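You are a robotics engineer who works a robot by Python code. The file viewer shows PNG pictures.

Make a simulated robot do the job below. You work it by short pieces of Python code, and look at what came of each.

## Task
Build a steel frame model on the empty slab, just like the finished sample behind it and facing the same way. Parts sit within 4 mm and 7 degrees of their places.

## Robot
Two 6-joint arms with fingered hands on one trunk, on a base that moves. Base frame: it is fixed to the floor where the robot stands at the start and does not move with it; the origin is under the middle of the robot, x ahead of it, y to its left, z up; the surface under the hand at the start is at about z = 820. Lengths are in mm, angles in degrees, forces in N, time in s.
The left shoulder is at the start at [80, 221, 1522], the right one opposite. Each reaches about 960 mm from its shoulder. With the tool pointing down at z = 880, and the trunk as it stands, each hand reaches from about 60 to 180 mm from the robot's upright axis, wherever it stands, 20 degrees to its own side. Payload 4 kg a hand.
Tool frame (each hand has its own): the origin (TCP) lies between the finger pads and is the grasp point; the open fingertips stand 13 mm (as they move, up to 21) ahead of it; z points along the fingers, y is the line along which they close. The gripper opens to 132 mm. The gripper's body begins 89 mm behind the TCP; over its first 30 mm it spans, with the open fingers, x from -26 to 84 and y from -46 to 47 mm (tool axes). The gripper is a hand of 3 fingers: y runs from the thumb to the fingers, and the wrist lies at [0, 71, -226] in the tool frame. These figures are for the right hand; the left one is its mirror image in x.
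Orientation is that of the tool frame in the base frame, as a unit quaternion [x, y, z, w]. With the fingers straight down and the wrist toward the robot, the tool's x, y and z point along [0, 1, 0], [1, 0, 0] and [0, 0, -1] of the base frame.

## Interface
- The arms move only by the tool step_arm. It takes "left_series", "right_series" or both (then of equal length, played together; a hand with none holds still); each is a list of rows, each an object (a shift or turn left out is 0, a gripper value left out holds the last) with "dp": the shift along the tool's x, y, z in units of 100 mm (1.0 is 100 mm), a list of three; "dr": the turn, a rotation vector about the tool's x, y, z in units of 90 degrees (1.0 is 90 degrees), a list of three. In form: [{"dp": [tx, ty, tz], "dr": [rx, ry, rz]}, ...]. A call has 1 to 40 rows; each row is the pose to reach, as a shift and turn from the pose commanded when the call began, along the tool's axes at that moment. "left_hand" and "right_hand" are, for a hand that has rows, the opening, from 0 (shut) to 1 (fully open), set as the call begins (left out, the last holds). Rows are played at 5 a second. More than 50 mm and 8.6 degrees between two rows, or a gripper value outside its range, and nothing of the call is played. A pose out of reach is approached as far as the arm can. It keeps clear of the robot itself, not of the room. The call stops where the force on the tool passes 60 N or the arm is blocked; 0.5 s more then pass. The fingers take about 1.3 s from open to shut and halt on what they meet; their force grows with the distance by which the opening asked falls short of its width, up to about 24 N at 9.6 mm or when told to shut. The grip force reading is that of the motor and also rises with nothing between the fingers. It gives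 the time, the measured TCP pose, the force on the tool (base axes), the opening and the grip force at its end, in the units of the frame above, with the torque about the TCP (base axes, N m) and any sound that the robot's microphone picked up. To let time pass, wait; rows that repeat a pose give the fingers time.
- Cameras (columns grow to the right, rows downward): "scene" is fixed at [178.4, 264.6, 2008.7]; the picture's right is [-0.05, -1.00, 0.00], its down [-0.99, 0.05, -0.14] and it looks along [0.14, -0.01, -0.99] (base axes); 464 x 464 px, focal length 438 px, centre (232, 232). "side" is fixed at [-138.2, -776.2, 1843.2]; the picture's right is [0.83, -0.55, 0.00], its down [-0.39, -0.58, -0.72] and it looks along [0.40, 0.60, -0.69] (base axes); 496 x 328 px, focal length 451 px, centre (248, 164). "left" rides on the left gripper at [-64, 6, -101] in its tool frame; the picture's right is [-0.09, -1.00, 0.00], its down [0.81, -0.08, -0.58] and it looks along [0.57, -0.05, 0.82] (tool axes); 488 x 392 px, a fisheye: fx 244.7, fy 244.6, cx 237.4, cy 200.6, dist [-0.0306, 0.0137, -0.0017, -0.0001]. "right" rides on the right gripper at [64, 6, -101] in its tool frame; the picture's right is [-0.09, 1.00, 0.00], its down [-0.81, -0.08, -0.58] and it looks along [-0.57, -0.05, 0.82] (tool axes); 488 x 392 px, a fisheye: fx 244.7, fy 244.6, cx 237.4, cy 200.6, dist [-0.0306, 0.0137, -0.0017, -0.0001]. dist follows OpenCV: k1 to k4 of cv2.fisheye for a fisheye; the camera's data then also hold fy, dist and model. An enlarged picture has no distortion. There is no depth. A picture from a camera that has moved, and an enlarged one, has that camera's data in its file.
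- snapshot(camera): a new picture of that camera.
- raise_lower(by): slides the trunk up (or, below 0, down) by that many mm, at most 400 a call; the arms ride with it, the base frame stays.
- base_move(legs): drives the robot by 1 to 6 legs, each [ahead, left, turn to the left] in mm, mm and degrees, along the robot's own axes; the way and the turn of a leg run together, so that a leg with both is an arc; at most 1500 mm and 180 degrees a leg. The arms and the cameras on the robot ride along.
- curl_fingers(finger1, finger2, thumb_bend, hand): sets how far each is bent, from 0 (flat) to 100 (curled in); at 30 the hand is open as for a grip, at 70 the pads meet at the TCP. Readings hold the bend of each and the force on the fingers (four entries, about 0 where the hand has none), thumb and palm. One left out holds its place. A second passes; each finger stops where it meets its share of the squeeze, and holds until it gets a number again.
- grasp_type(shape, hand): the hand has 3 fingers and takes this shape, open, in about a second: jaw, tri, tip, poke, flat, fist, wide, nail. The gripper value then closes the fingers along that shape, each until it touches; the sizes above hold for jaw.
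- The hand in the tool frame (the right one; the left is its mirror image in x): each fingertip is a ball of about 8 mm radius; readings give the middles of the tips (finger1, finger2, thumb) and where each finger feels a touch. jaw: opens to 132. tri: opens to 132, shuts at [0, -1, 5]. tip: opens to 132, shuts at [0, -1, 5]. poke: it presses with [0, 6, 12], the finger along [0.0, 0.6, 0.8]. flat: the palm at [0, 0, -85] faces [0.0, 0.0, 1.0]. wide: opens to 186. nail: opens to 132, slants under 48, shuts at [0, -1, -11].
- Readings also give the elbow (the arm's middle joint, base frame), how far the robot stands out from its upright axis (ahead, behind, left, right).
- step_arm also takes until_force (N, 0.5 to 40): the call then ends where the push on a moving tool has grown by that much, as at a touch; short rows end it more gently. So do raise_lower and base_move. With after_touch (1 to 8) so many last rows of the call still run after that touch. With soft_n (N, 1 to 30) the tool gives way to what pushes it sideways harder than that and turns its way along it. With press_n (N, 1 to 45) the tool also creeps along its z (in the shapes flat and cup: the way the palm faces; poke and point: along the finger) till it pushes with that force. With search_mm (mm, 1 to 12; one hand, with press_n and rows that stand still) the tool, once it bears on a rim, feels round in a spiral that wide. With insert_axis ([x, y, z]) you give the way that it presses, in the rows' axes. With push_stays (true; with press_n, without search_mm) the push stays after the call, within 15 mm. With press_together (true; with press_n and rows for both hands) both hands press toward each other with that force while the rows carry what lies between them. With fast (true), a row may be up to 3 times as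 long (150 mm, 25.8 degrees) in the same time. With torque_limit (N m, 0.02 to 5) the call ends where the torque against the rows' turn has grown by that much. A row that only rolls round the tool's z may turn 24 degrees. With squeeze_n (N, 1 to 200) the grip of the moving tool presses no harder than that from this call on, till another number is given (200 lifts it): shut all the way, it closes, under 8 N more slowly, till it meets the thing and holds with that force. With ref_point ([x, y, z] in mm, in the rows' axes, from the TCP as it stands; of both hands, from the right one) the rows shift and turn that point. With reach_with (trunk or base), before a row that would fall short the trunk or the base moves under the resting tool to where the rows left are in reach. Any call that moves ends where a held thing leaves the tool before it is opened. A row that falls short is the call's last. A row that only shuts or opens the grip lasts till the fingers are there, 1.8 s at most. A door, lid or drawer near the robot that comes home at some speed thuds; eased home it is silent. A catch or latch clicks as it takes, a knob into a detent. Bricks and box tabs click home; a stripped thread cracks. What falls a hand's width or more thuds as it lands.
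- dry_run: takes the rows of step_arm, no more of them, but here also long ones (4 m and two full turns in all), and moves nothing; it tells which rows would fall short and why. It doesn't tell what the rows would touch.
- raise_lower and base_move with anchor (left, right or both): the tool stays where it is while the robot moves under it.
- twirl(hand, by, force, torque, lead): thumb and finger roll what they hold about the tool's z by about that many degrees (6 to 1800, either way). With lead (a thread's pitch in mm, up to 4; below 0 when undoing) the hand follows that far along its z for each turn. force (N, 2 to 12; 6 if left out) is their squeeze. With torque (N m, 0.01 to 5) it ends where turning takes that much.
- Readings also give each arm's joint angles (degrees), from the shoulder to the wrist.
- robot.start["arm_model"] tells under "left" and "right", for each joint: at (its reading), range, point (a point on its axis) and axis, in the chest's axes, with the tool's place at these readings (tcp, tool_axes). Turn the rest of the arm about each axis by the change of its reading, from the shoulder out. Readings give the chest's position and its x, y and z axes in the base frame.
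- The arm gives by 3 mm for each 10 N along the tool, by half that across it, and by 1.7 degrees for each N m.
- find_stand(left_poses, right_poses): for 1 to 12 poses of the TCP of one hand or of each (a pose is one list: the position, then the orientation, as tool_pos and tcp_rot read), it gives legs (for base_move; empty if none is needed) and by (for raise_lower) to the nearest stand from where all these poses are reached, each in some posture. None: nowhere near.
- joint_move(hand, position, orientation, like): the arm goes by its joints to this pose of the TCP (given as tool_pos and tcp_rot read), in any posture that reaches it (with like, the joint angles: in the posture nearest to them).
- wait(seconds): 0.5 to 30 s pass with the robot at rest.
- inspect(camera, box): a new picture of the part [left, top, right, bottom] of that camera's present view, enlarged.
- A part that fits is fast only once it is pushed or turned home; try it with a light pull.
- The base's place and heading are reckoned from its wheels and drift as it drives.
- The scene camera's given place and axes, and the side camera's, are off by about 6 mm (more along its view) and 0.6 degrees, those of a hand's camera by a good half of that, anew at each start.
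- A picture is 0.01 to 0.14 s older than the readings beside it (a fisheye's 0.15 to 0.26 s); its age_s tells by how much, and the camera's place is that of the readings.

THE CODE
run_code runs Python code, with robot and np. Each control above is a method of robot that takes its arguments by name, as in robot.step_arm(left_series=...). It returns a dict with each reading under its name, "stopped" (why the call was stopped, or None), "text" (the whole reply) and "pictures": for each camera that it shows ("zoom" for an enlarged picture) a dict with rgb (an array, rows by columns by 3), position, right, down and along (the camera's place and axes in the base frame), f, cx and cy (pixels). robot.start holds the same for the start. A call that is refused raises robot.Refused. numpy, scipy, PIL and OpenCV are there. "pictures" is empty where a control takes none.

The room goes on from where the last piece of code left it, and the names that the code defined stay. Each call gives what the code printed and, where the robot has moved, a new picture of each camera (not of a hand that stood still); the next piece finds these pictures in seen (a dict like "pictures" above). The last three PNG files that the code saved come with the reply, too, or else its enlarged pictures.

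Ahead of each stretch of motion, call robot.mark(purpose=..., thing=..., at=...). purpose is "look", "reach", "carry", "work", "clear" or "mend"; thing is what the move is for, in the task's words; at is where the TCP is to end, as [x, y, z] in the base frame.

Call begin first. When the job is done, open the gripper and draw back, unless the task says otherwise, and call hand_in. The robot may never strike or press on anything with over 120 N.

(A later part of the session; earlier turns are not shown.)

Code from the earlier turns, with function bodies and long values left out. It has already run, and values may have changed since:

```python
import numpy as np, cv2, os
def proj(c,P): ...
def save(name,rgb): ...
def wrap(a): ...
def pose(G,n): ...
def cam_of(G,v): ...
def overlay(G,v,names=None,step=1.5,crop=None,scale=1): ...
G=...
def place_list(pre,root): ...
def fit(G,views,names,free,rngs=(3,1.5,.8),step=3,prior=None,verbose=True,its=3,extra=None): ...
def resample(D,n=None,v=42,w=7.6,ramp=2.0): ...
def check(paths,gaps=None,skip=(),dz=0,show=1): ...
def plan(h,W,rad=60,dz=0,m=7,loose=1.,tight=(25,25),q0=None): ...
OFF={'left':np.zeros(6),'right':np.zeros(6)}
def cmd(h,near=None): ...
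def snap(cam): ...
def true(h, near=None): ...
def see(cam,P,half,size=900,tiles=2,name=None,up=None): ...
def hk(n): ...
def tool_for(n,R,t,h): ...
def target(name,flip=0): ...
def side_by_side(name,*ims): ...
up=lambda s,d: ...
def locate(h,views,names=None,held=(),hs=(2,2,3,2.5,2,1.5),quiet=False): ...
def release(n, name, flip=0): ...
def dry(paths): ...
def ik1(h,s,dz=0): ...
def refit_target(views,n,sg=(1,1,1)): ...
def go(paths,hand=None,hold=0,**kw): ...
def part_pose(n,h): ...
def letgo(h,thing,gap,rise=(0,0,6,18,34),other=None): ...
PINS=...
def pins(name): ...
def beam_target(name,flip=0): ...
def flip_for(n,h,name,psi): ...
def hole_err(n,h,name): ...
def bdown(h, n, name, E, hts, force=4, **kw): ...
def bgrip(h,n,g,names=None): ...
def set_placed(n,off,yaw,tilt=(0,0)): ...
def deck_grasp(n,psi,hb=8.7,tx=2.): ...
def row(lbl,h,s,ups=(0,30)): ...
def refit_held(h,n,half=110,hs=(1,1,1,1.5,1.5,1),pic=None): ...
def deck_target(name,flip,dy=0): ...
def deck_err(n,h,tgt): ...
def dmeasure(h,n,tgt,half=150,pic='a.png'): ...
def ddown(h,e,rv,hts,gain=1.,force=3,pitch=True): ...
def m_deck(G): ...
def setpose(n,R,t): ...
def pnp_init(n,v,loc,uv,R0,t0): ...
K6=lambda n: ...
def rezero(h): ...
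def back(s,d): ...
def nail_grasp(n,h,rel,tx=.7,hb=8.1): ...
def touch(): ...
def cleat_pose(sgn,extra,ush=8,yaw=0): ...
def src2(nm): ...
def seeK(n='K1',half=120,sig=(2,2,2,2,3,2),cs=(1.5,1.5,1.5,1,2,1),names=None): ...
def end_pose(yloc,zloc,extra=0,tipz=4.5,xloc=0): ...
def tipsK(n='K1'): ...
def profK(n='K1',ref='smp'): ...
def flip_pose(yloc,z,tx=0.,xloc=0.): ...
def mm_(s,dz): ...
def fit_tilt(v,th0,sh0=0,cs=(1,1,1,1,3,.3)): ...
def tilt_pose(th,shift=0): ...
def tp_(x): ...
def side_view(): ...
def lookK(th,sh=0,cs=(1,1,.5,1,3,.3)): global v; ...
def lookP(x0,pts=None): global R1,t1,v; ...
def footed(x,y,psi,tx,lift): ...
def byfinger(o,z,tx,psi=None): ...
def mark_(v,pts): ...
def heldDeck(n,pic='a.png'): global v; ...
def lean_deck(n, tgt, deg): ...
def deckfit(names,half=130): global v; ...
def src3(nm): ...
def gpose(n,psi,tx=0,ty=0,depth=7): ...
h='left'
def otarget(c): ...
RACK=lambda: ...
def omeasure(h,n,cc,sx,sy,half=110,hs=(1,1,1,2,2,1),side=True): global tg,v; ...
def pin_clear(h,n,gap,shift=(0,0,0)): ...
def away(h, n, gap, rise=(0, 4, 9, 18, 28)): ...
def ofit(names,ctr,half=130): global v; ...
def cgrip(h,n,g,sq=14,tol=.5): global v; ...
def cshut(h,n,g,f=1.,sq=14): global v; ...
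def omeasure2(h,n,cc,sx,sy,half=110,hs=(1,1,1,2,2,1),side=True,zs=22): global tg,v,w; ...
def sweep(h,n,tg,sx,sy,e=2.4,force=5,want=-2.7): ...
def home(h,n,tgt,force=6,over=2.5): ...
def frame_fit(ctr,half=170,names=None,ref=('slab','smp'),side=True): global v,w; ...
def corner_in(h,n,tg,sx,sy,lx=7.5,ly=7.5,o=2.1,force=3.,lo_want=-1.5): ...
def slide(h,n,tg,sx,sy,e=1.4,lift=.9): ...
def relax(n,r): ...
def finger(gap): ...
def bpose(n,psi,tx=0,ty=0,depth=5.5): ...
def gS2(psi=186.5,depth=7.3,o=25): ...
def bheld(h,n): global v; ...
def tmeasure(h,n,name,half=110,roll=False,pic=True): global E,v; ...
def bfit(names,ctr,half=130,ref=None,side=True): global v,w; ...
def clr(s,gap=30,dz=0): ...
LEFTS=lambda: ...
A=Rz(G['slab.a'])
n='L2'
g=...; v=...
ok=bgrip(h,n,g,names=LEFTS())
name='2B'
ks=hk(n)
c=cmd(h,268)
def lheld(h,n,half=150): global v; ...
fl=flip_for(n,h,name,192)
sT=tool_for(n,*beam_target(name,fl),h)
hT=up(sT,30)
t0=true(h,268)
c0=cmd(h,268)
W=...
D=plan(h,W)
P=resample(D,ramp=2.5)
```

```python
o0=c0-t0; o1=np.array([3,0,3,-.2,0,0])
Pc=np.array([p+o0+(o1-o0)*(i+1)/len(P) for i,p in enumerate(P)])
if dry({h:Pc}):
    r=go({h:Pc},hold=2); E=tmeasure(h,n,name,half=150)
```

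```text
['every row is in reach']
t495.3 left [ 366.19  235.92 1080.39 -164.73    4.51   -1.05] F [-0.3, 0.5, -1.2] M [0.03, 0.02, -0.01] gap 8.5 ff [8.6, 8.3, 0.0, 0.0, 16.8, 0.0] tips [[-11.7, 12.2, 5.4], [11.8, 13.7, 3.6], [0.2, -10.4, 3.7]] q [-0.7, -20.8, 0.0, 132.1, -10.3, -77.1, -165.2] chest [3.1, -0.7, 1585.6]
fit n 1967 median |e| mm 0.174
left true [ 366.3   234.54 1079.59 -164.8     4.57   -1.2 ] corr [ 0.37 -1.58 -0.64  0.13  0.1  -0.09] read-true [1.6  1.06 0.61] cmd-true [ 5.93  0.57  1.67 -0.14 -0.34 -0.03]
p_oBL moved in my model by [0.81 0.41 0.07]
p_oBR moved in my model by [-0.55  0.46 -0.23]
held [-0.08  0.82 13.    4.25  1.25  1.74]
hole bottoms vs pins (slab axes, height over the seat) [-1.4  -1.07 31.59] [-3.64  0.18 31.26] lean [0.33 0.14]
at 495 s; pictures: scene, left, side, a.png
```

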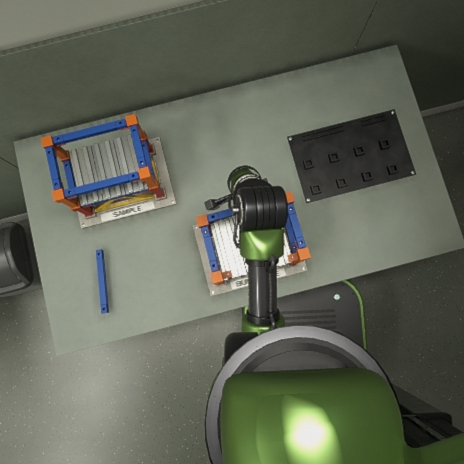

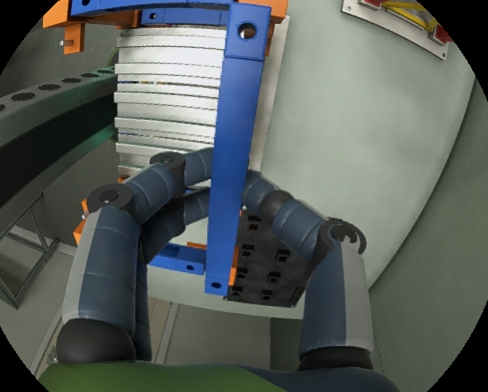

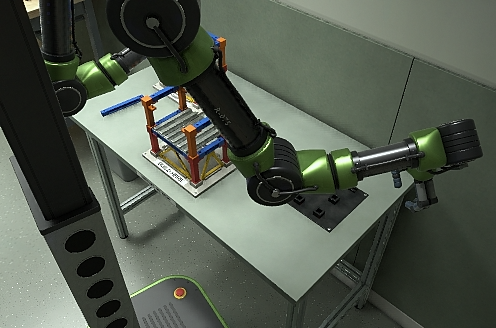

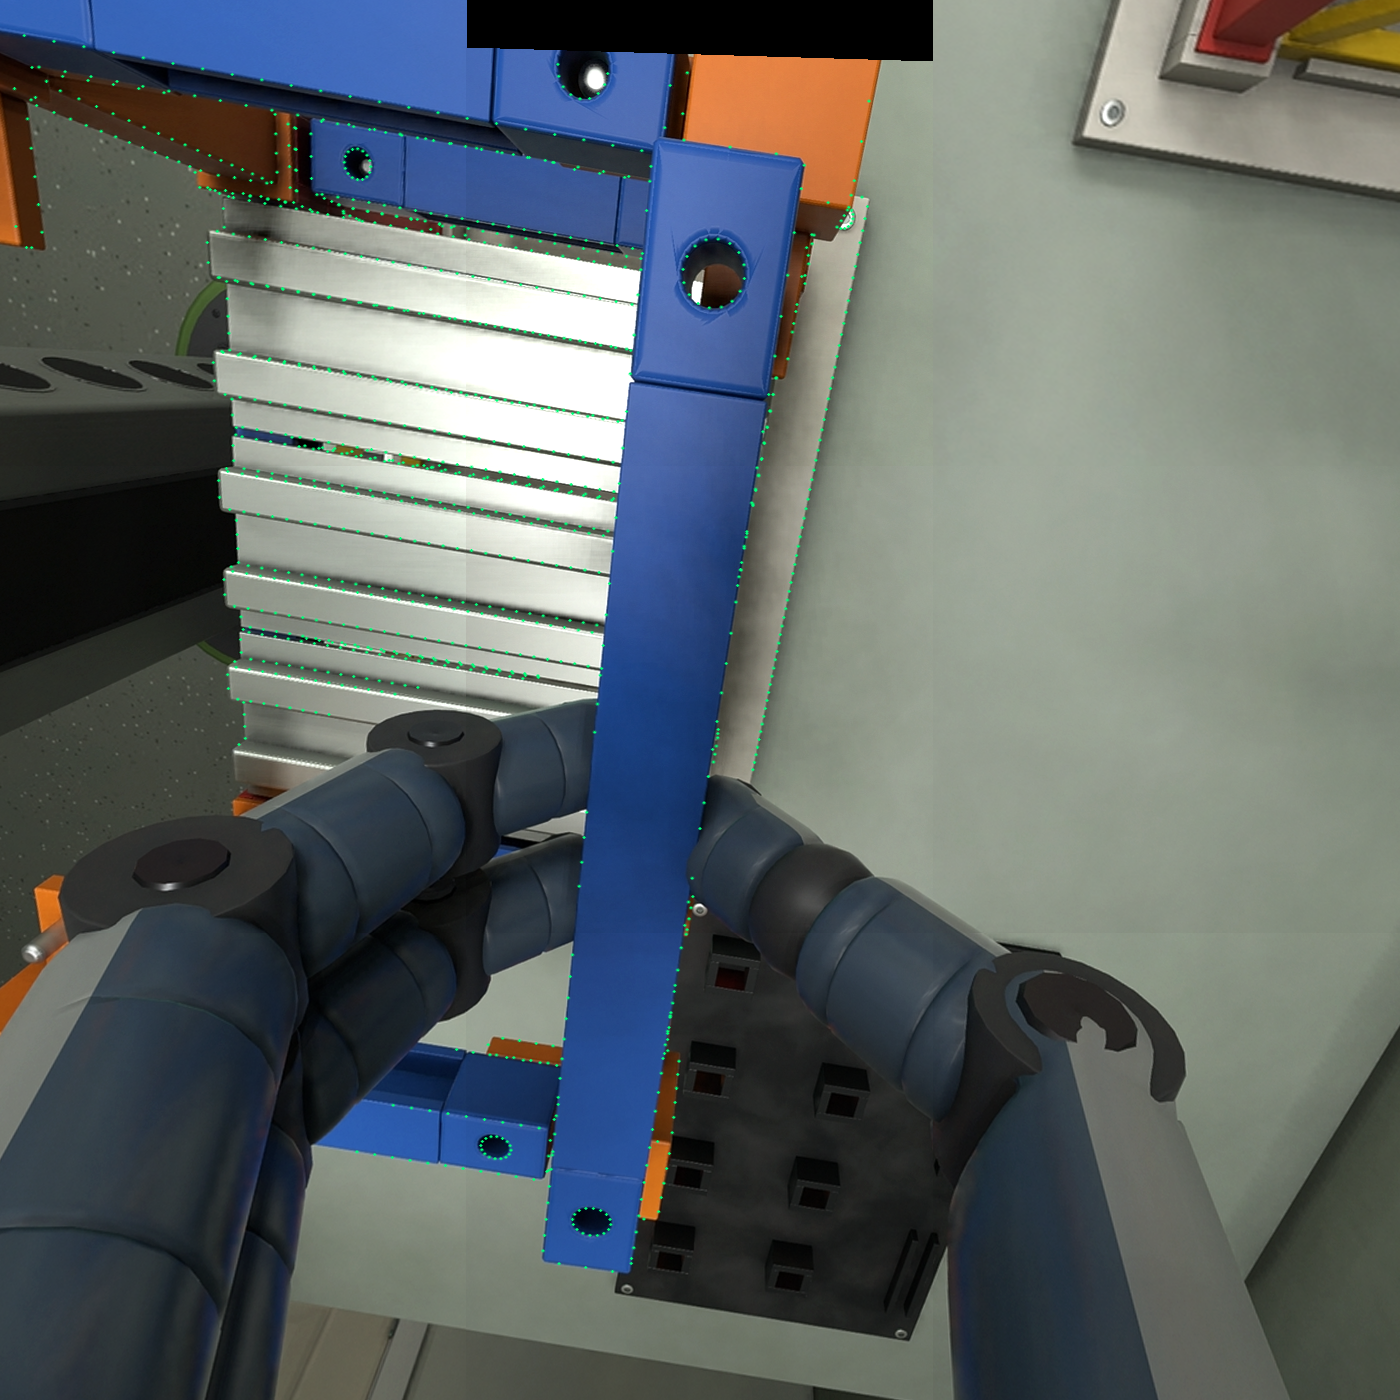

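```python
def ends(name,half=34):
    ims=[]
    for c_,_ in PINS[name[1]]:
        c_='p_o'+c_; pin=min(pins(name),key=lambda p:np.linalg.norm(p[:2]-pose(G,c_)[1][:2]))
        w_=see(h,pin*.6+(pose(G,c_)[1]+[0,0,95])*.4,half,900,1); im=overlay(G,w_,[c_,n]+[x for x in ('p_2L','p_2R')],step=1.5)
        for z in (0,11.7):
            for an in np.radians(np.arange(0,360,30)):
                u_=proj(cam_of(G,w_),np.array([pin[0]+2.3*np.cos(an),pin[1]+2.3*np.sin(an),1035.28+z]))[0]; cv2.circle(im,tuple(np.round(u_).astype(int)),1,(255,0,255),-1)
        ims.append(im)
    side_by_side('b.png',*ims)
lheld(h,n,120); E=hole_err(n,h,name); ends(name)
for c_ in ['oFL','oBL','oFR','oBR']:
    print(c_,np.round(A.T@(pose(G,'p_'+c_)[1]-target(c_)[1]),2),round(wrap(G['p_'+c_+'.a']-place_list('','slab')[c_][3]),2))
print(G['dL'],np.linalg.norm(np.diff(pins(name),axis=0)),G['mr'])
```

```text
held [-0.07  0.81 13.01  4.25  1.24  1.74] [0.06 0.02 0.16 0.02 0.15 0.02]
hole bottoms vs pins (slab axes, height over the seat) [-1.4  -1.07 31.57] [-3.63  0.18 31.26] lean [0.33 0.13]
oFL [-0.52 -0.48  0.13] 0.49
oBL [-0.87 -0.34  0.15] 0.85
oFR [-0.72 -0.3   0.15] -0.43
oBR [0.   0.24 0.15] 0.54
73.92046236745627 146.56173510038326 3.3462792822599456
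at 495 s; pictures: b.png
```

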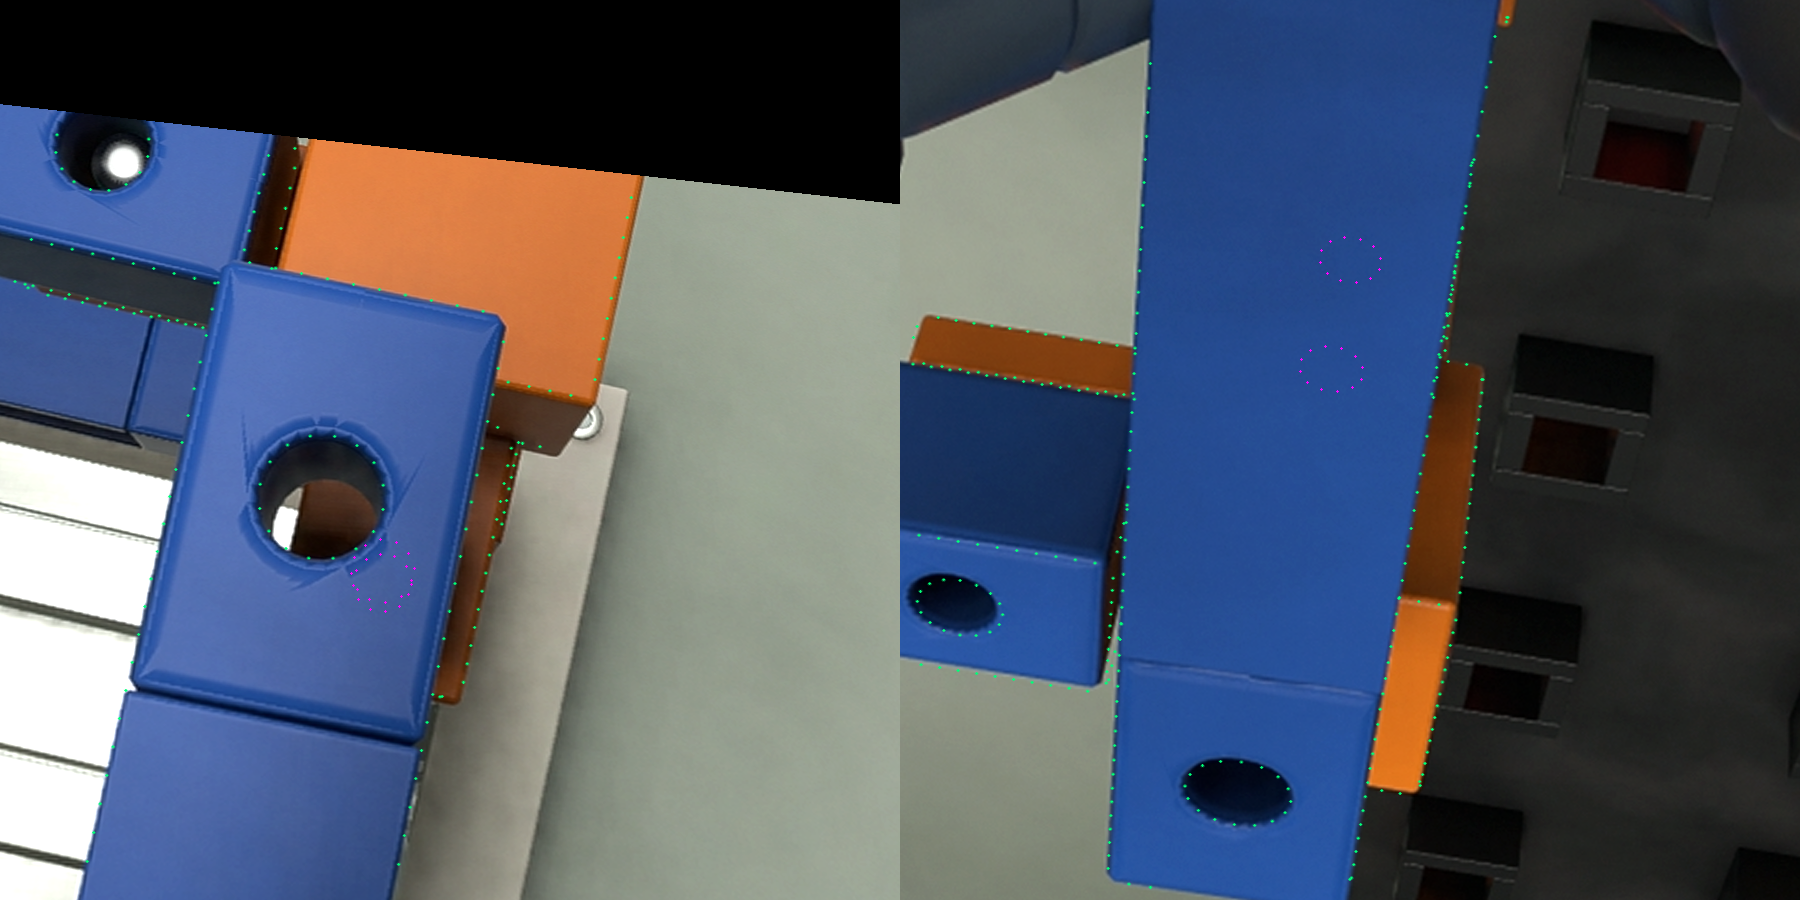

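```python
r=bdown(h,n,name,E,[28,23,19,15.5],force=3); print(r['stopped'])
E=tmeasure(h,n,name,half=150,pic=False); lheld(h,n,120); E=hole_err(n,h,name); ends(name)
```

```text
shift [2.36 0.97] yaw -0.86
t496.6 left [ 370.79  237.64 1065.83 -165.68    4.6    -1.11] F [0.2, -0.5, -1.0] M [0.0, -0.01, 0.01] gap 8.5 ff [8.6, 8.3, 0.0, 0.0, 17.0, 0.0] tips [[-11.7, 12.2, 5.4], [11.8, 13.7, 3.6], [0.2, -10.4, 3.7]] q [-0.1, -20.7, 0.0, 129.6, -9.4, -74.6, -166.4] chest [3.1, -0.7, 1585.6]
None
fit n 1949 median |e| mm 0.165
left true [ 370.91  236.44 1066.09 -165.79    4.52   -1.16] corr [ 0.13 -1.3   0.31  0.07 -0.07 -0.11] read-true [ 0.59  0.86 -0.19] cmd-true [ 3.67 -0.36 -0.74 -0.01 -0.29 -0.07]
p_oBL moved in my model by [ 0.4  -0.15 -0.47]
p_oBR moved in my model by [-0.2   0.16  0.21]
held [-0.05  0.8  13.    4.25  1.25  1.73]
hole bottoms vs pins (slab axes, height over the seat) [ 2.54 -0.41 18.13] [ 2.42  1.3  17.7 ] lean [0.29 0.17]
held [-0.03  0.81 12.93  4.25  1.15  1.73] [0.06 0.02 0.15 0.02 0.14 0.02]
hole bottoms vs pins (slab axes, height over the seat) [ 2.54 -0.44 18.07] [ 2.43  1.27 17.89] lean [0.29 0.07]
at 497 s; pictures: scene, left, side, b.png
```

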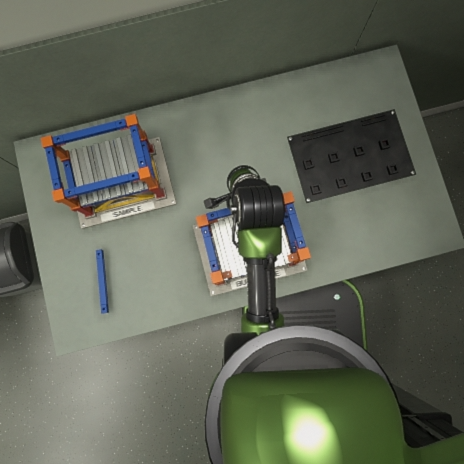

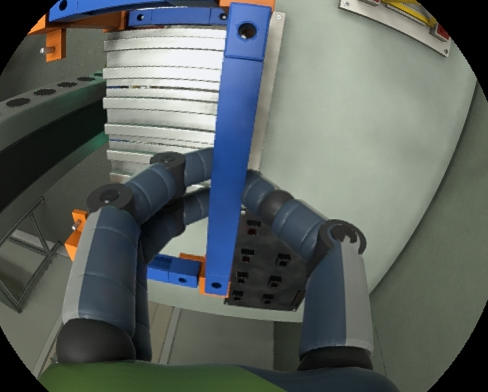

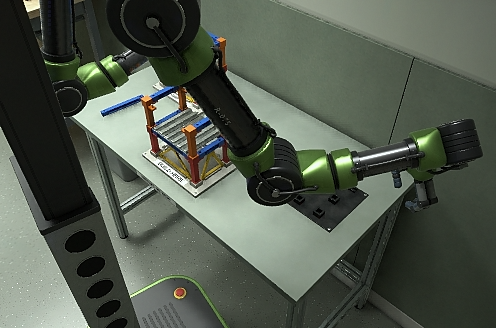

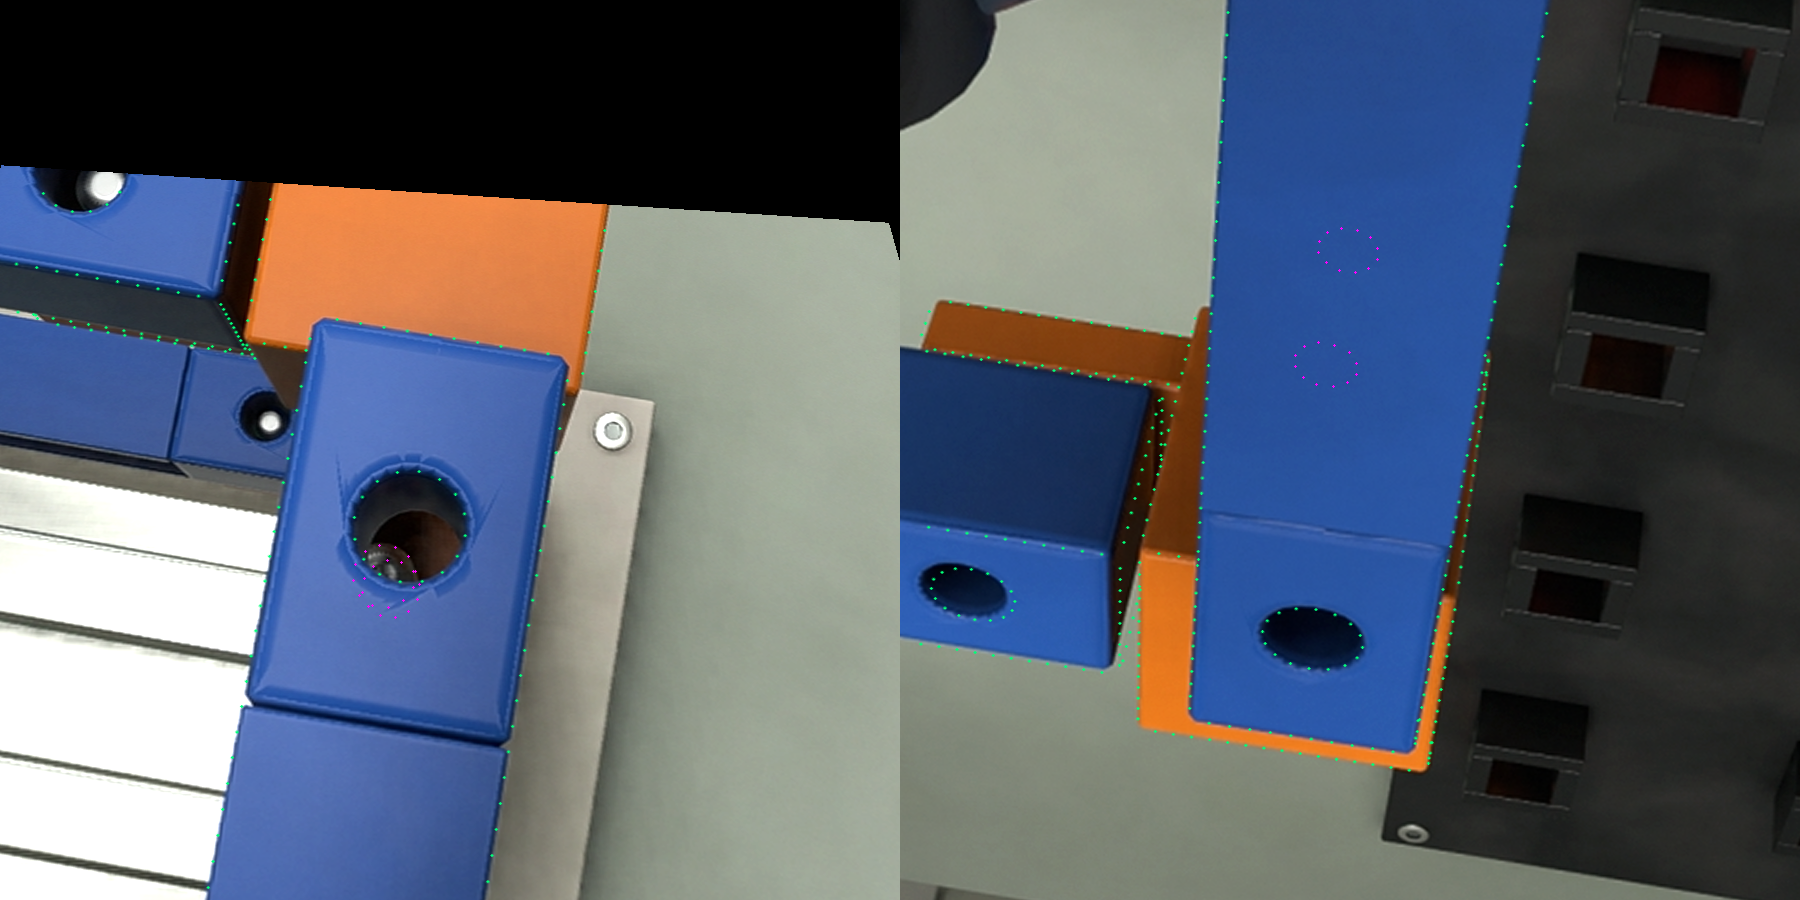

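```python
r=bdown(h,n,name,E,[16,13.8],force=3); print(r['stopped'])
E=tmeasure(h,n,name,half=150,pic=False); lheld(h,n,120); E=hole_err(n,h,name); ends(name)
```

```text
shift [-2.34 -0.94] yaw -0.04
t497.4 left [ 368.07  236.2  1062.6  -165.66    4.7    -1.05] F [-0.4, -0.9, 0.1] M [0.0, 0.03, 0.01] gap 8.5 ff [8.6, 8.3, 0.1, 0.0, 16.9, 0.0] tips [[-11.7, 12.2, 5.4], [11.8, 13.7, 3.6], [0.2, -10.4, 3.7]] q [-0.3, -21.2, 0.0, 129.3, -9.6, -73.8, -166.0] chest [3.1, -0.8, 1585.6]
None
fit n 1986 median |e| mm 0.168
left true [ 368.93  235.32 1062.36 -165.82    4.54   -1.16] corr [ 0.8  -1.1  -0.11  0.15 -0.13 -0.17] read-true [-0.03  0.58 -0.06] cmd-true [ 3.32 -0.18 -1.2  -0.02 -0.31 -0.07]
p_oBL moved in my model by [ 0.2  -0.08 -0.33]
p_oBR moved in my model by [0.03 0.15 0.1 ]
held [-0.07  0.8  12.98  4.25  1.23  1.74]
hole bottoms vs pins (slab axes, height over the seat) [ 0.3  -1.19 14.39] [ 0.27  0.78 14.03] lean [0.3  0.14]
held [-0.07  0.79 13.02  4.25  1.25  1.72] [0.06 0.02 0.16 0.02 0.15 0.02]
hole bottoms vs pins (slab axes, height over the seat) [ 0.33 -1.2  14.39] [ 0.25  0.77 13.96] lean [0.3  0.17]
at 497 s; pictures: scene, left, side, b.png
```

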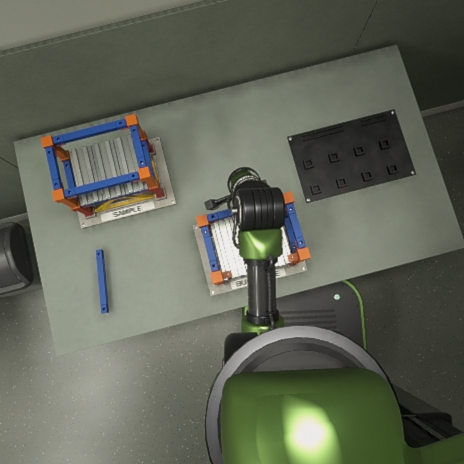

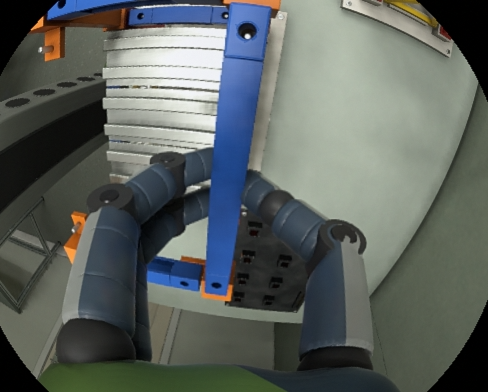

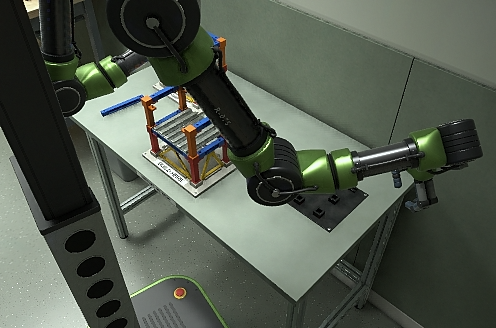

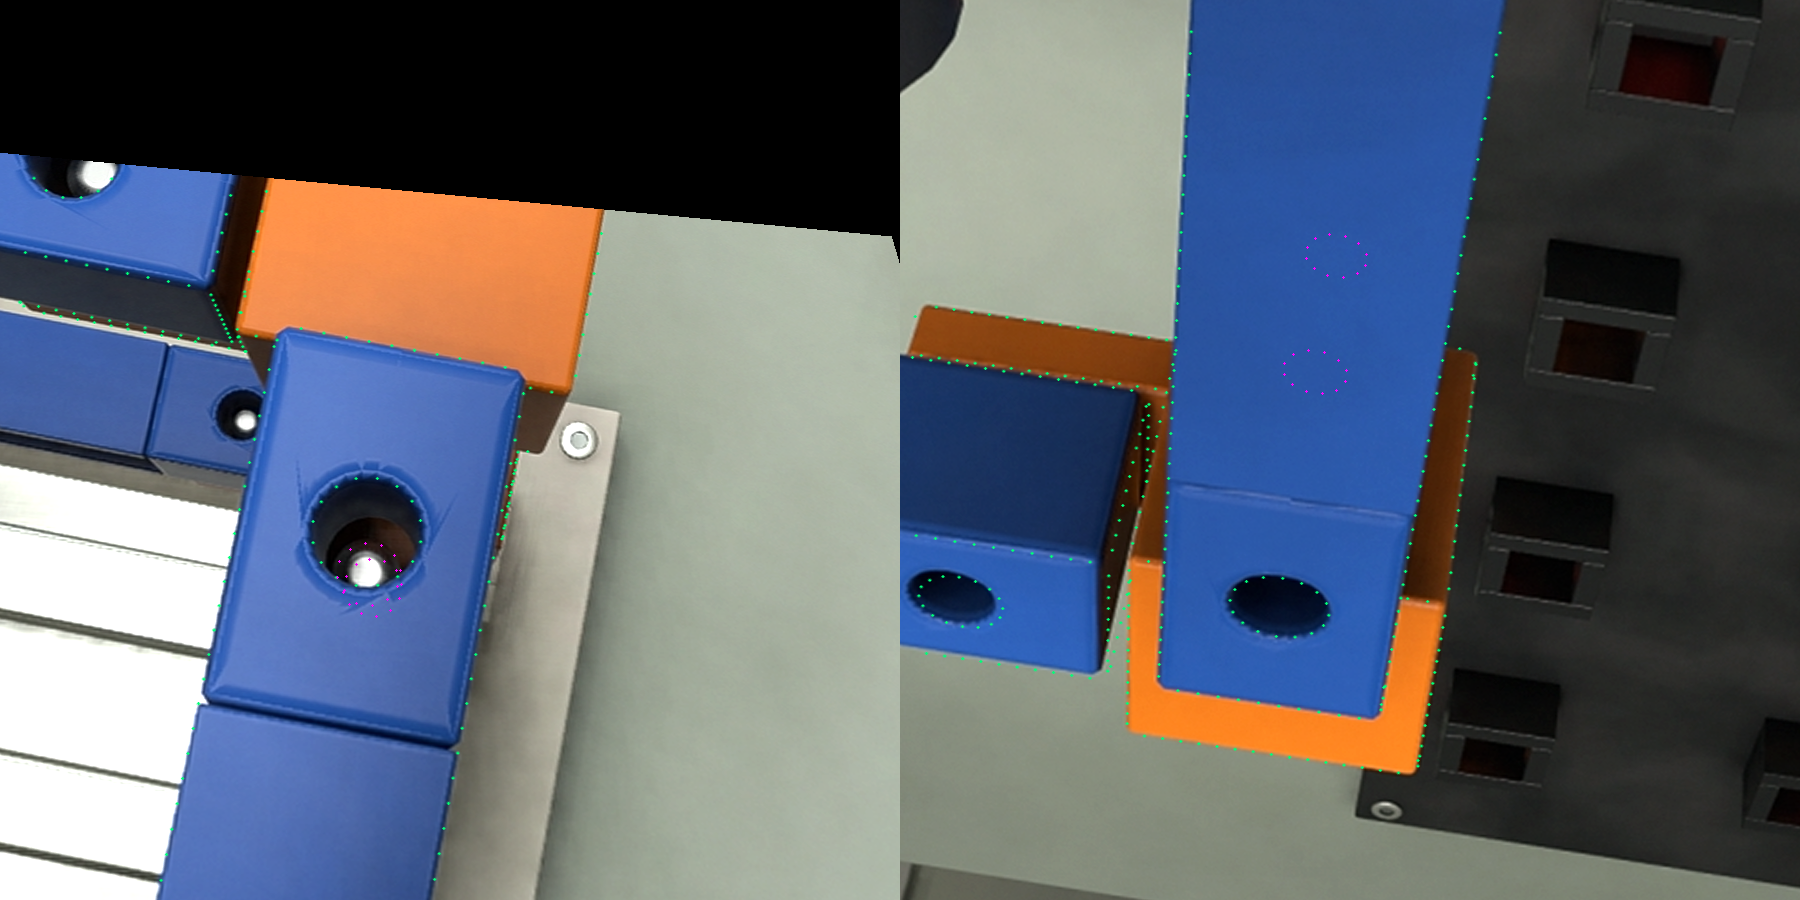

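```python
r=bdown(h,n,name,E,[12,9,5,0,-1.5],force=4); print(r['stopped'])
E=tmeasure(h,n,name,half=150,pic=False); lheld(h,n,120); E=hole_err(n,h,name); ends(name)
```

```text
shift [-0.33  0.15] yaw -0.03
t499.1 left [ 368.08  237.2  1049.25 -165.65    4.63   -1.09] F [-0.1, -1.4, -0.7] M [0.02, 0.0, 0.02] gap 9.0 ff [10.1, 8.7, 0.0, 0.0, 17.8, 0.1] tips [[-12.6, 12.2, 3.6], [12.3, 11.7, 4.2], [0.2, -10.4, 3.7]] q [-0.2, -21.7, 0.0, 127.5, -9.7, -71.5, -165.7] chest [3.4, -0.9, 1585.6]
  >> stopped in row 5 (left hand): the force on the tool changed by as much as was asked; the commanded pose now lies on the row's line, as far along as the tool got []
stopped in row 5 (left hand): the force on the tool changed by as much as was asked; the commanded pose now lies on the row's line, as far along as the tool got
fit n 1984 median |e| mm 0.171
left true [ 368.07  235.98 1048.65 -165.78    4.52   -1.17] corr [-0.03 -1.38 -0.52  0.11 -0.09 -0.14] read-true [ 0.43  1.12 -0.35] cmd-true [ 3.85 -0.68 -1.14 -0.09 -0.29 -0.06]
p_oBL moved in my model by [-0.05  0.56 -0.04]
p_oBR moved in my model by [ 0.12 -0.02 -0.09]
held [-0.11  0.7  13.04  4.25  0.96  1.83]
hole bottoms vs pins (slab axes, height over the seat) [-0.53 -0.29  0.26] [-0.31  1.09  0.6 ] lean [ 0.29 -0.13]
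held [ 0.09  0.71 13.03  4.25  0.87  1.82] [0.07 0.02 0.17 0.02 0.15 0.02]
hole bottoms vs pins (slab axes, height over the seat) [-0.54 -0.49  0.16] [-0.32  0.89  0.71] lean [ 0.29 -0.21]
at 499 s; pictures: scene, left, side, b.png
```

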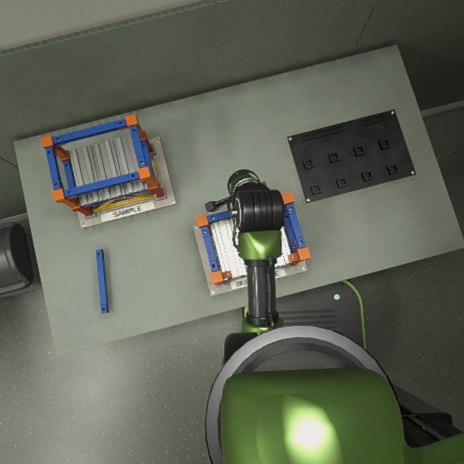

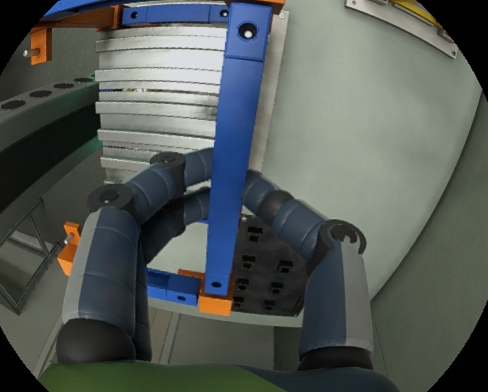

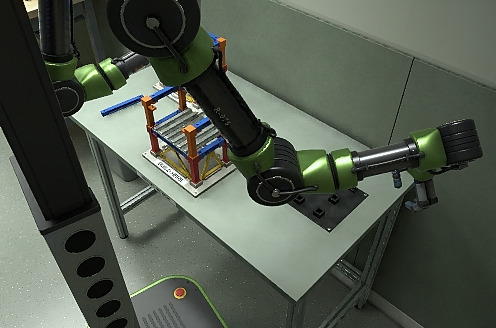

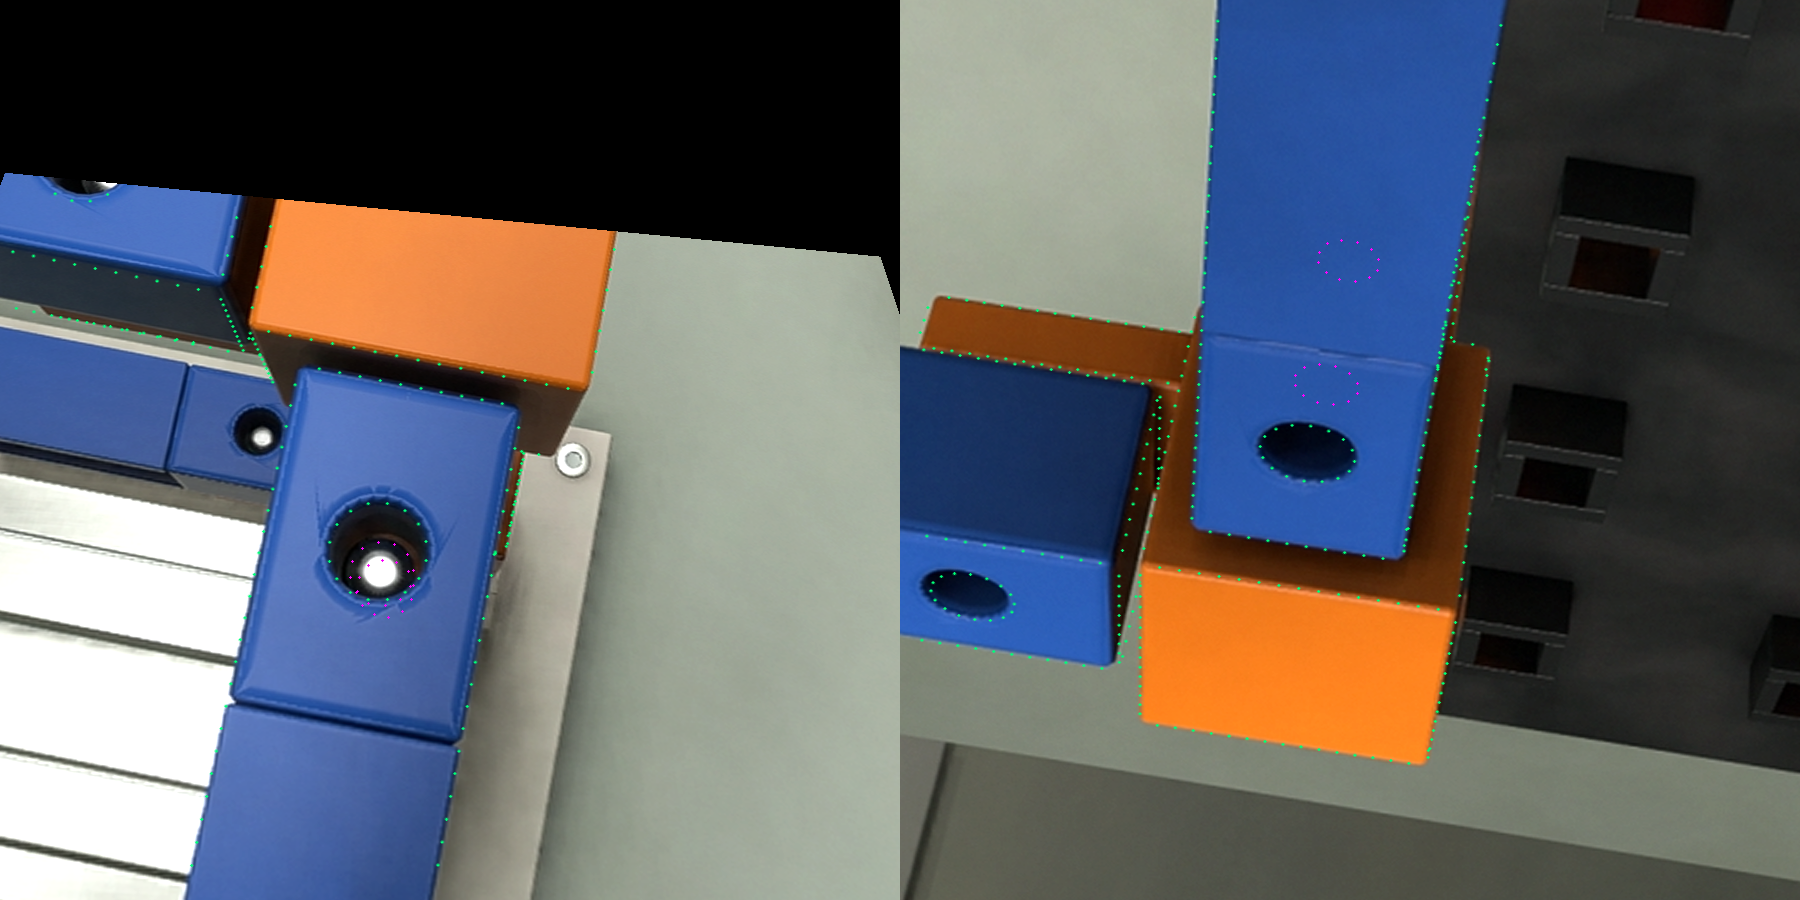

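```python
release(n,name,fl); r=letgo(h,'top back beam',30,rise=(0,0,0,6,18,36)); print(r['stopped'])
bfit(['p_2B'],target('2B')[1]+[0,0,-15],half=170,side=False)
```

```text
t501.7 left [ 368.05  234.81 1084.76 -165.65    4.59   -1.08] F [0.2, 0.3, -0.3] M [-0.01, 0.02, 0.02] gap 31.0 ff [0.1, 0.0, 0.0, 0.0, 0.0, 0.0] tips [[-11.8, 22.7, 5.6], [11.7, 23.2, 4.5], [0.3, -23.9, 3.8]] q [-0.5, -20.4, 0.0, 132.6, -9.6, -77.9, -166.5] chest [3.1, -0.8, 1585.6]
None
fit n 2135 median |e| mm 0.169
left true [ 367.99  234.76 1082.7  -165.76    4.5    -1.15] corr [-0.08 -0.18 -1.98  0.09 -0.08 -0.12] read-true [0.21 0.74 2.2 ] cmd-true [ 3.93  0.53  0.81 -0.11 -0.27 -0.07]
p_2B off [-0.91  0.25  0.42] yaw 0.00 pitch 0.41
at 502 s; pictures: scene, left, side, a.png
```

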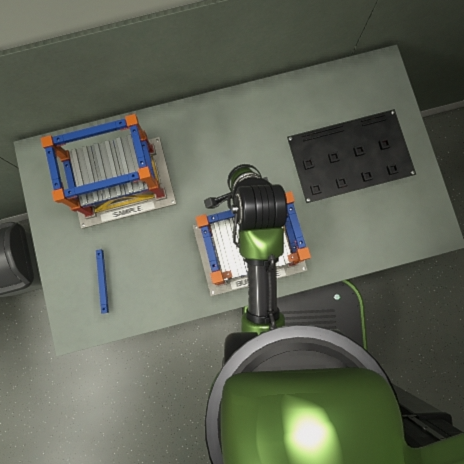

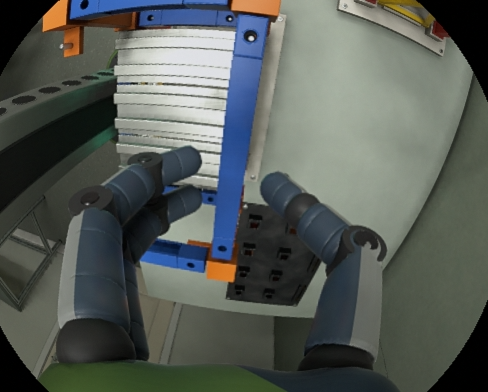

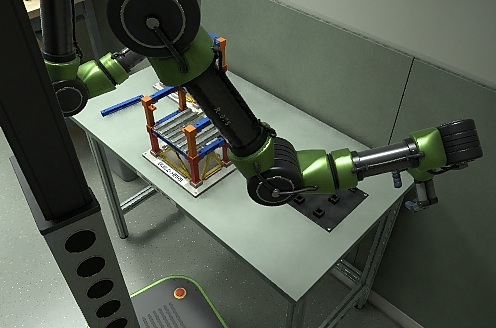

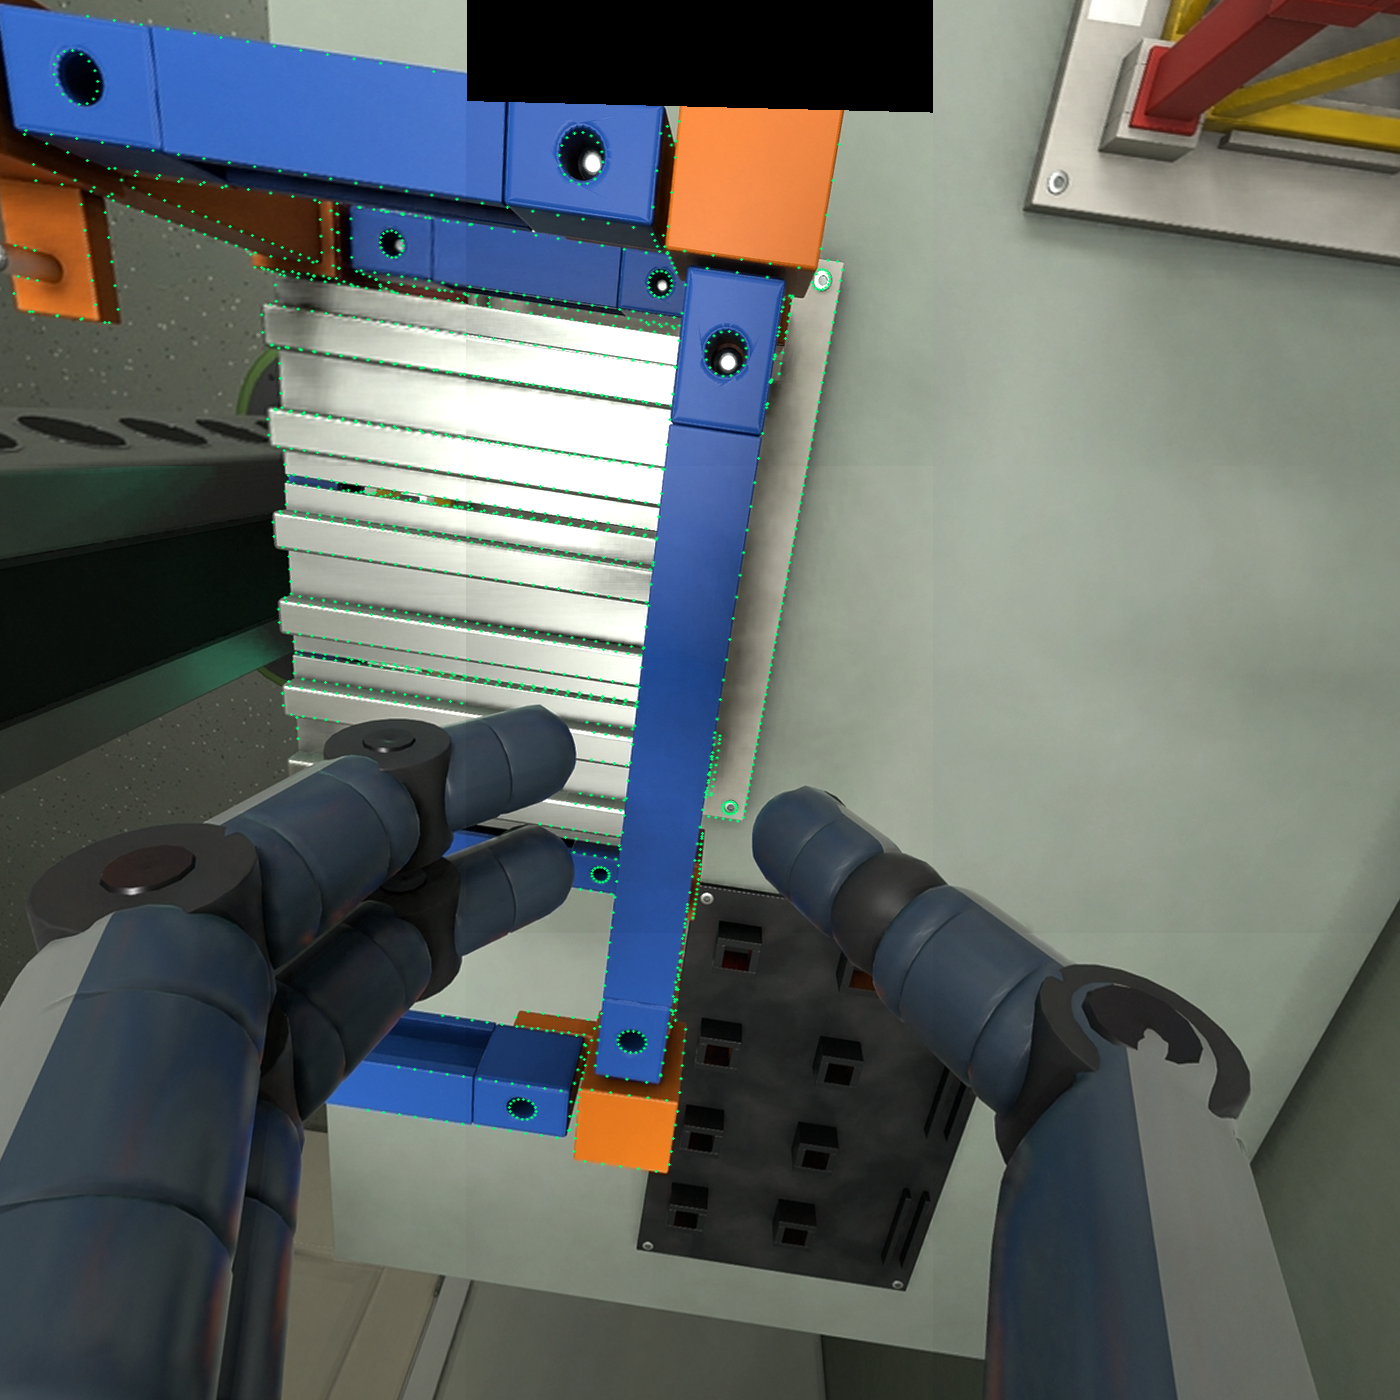

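```python
n='L1'; name='2F'
g=bpose(n,G[n+'.a']+270,2); t0=true(h,195); c0=cmd(h,195); print(g,ik1(h,g))
W=[t0,np.array([358,270,1100,202,4,-1.]),np.array([315,380,1102,225,3,-1.]),np.array([250,520,1040,255,2,0.]),up(g,100),up(g,30)]
D=plan(h,W); P=resample(D,ramp=2.5); print(len(P)); check({h:P},{h:30},skip=[n],show=1)
o0=c0-t0; o1=np.array([4.5,.5,1,-.15,-.2,0])
Pc=np.array([p+o0+(o1-o0)*(i+1)/len(P) for i,p in enumerate(P)]); print(dry({h:Pc}))
# trial of the end of the carry from here
tt=target('2F')[1]; sF=np.array([tt[0]+2,tt[1],1048,194.5,4.5,-1])
W2=[t0,np.array([330,225,1088,194.5,4.5,-1]),np.array([270,213,1082,194.5,4.5,-1]),up(sF,27),up(sF,10),sF]
P2=resample(plan(h,W2)); check({h:P2},{h:10},show=1); dry({h:P2+o0})
```

```text
[230.15 624.83 836.55 274.94   2.     0.  ] (array([  65.6 ,    4.22,    0.  ,   66.31,  -28.17,  -39.85, -133.8 ]), np.float64(32.21519550973107))
17
 0 | l [ 366  242 1086  196    4   -1] q[   1  -20  133  -10  -78 -166] m  6   24 p_2B | arms 302
 1 | l [ 361  259 1092  200    4   -1] q[   4  -21  134  -10  -79 -166] m  6   28 p_2B | arms 302
 2 | l [ 352  286 1098  207    4   -1] q[  10  -21  135  -11  -80 -164] m  7   33 p_2B | arms 302
 3 | l [ 342  315 1101  214    4   -1] q[  16  -21  136  -11  -81 -163] m  7   32 p_oBL | arms 301
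 4 | l [ 331  344 1101  221    4   -1] q[  22  -21  136  -12  -81 -163] m  7   34 p_oBL | arms 300
 5 | l [ 318  374 1097  229    4   -1] q[  28  -20  135  -13  -80 -162] m  8   35 p_oBL | arms 299
 6 | l [ 305  404 1089  236    4   -1] q[  34  -20  133  -14  -79 -161] m  8   48 p_oBL | arms 298
 7 | l [ 291  436 1078  243    3   -1] q[  41  -19  130  -14  -78 -159] m  9   70 p_2L | arms 298
 8 | l [ 276  470 1063  250    3   -1] q[  47  -17  126  -15  -75 -158] m 11   96 p_2L | arms 298
 9 | l [ 263  503 1044  257    3   -1] q[  52  -14  121  -16  -73 -156] m 14  122 p_2L | arms 299
10 | l [ 252  535 1023  262    2   -1] q[  57  -12  115  -17  -69 -154] m 16  123 p_oFL | arms 300
11 | l [243 565 997 267   2   0] q[  60   -9  108  -18  -66 -151] m 19  112 p_oFL | arms 302
12 | l [237 592 969 271   2   0] q[  63   -5  100  -19  -61 -148] m 23  103 p_oFL | arms 302
13 | l [233 613 935 273   2   0] q[  65   -2   91  -21  -56 -145] m 26   95 p_oFL | arms 302
14 | l [230 623 899 275   2   0] q[  65    0   82  -23  -50 -141] m 28   66 table | arms 302
15 | l [230 625 875 275   2   0] q[  66    2   76  -25  -46 -139] m 30   42 table | arms 302
16 | l [230 625 867 275   2   0] q[  66    2   74  -25  -45 -138] m 30   34 table | arms 302
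{'left m': (5.6, 0), 'left': (23.6, 'p_2B', 0), 'arms': (298, 6)}
['every row is in reach']
True
 0 | l [ 359  233 1084  194    4   -1] q[  -1  -22  133  -10  -78 -166] m  6   18 p_2B | arms 302
 1 | l [ 332  225 1085  195    4   -1] q[  -4  -26  137  -12  -77 -163] m  9   23 p_2B | arms 302
 2 | l [ 296  216 1080  195    5   -1] q[  -8  -33  139  -14  -74 -158] m  8   40 p_2B | arms 302
 3 | l [ 261  210 1071  195    5   -1] q[ -12  -39  141  -17  -71 -153] m  6   52 p_2B | arms 302
 4 | l [ 241  208 1057  194    5   -1] q[ -15  -43  140  -18  -66 -149] m  7   48 p_oFR | arms 302
 5 | l [ 242  208 1048  194    4   -1] q[ -15  -43  138  -19  -65 -148] m  9   46 p_oFR | arms 302
{'left m': (6.3, 3), 'left': (17.7, 'p_2B', 0), 'arms': (302, 0)}
['every row is in reach']
at 502 s; pictures: scene, side
```

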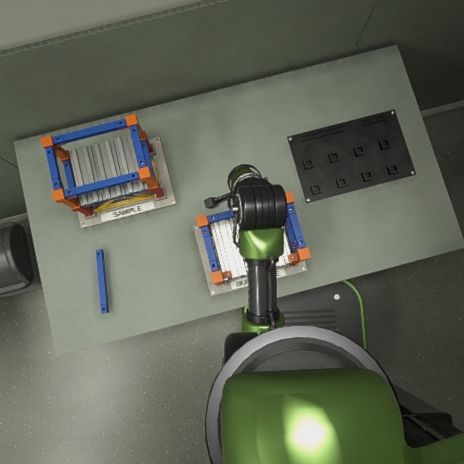

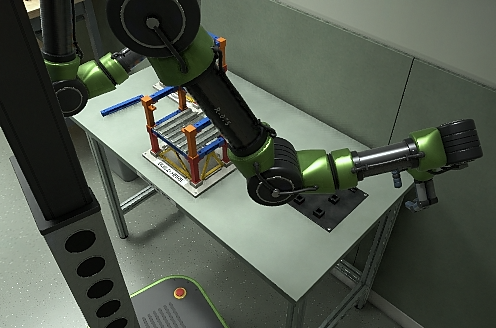

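```python
robot.mark(purpose='reach',thing='top front beam',at=[float(x) for x in g[:3]])
r=go({h:Pc},hold=2)
v=see(h,pose(G,n)[1],170,1400,3); locate(h,[v],names=LEFTS()); refit_target([v],n); save('a.png',overlay(G,v,LEFTS(),step=4))
g=bpose(n,G[n+'.a']+270,2); print(g,true(h,275),OFF[h])
```

```text
t505.6 left [229.09 624.65 867.7  -84.95   2.01  -0.14] F [-0.2, 0.0, 1.1] M [0.03, 0.0, 0.0] gap 31.0 ff [0.0, 0.1, 0.0, 0.1, 0.0, 0.0] tips [[-11.8, 22.7, 5.6], [11.7, 23.2, 4.5], [0.3, -23.9, 3.8]] q [65.7, 1.9, 0.0, 74.8, -25.2, -45.2, -138.0] chest [2.0, 0.5, 1585.5]
fit n 879 median |e| mm 0.145
left true [229.85 624.   869.16 -85.12   2.05  -0.17] corr [ 0.79 -0.38  1.5  -0.04  0.03 -0.18] read-true [-1.55  1.1  -1.96] cmd-true [ 4.8   1.34 -1.61 -0.08 -0.25  0.17]
L1 moved in my model by [ 0.05 -0.01 -0.04]
[230.2  624.82 836.55 274.9    2.     0.  ] [229.85 624.   869.16 274.88   2.05  -0.17] [ 4.8   1.34 -1.61 -0.08 -0.25  0.17]
at 506 s; pictures: scene, left, side, a.png
```

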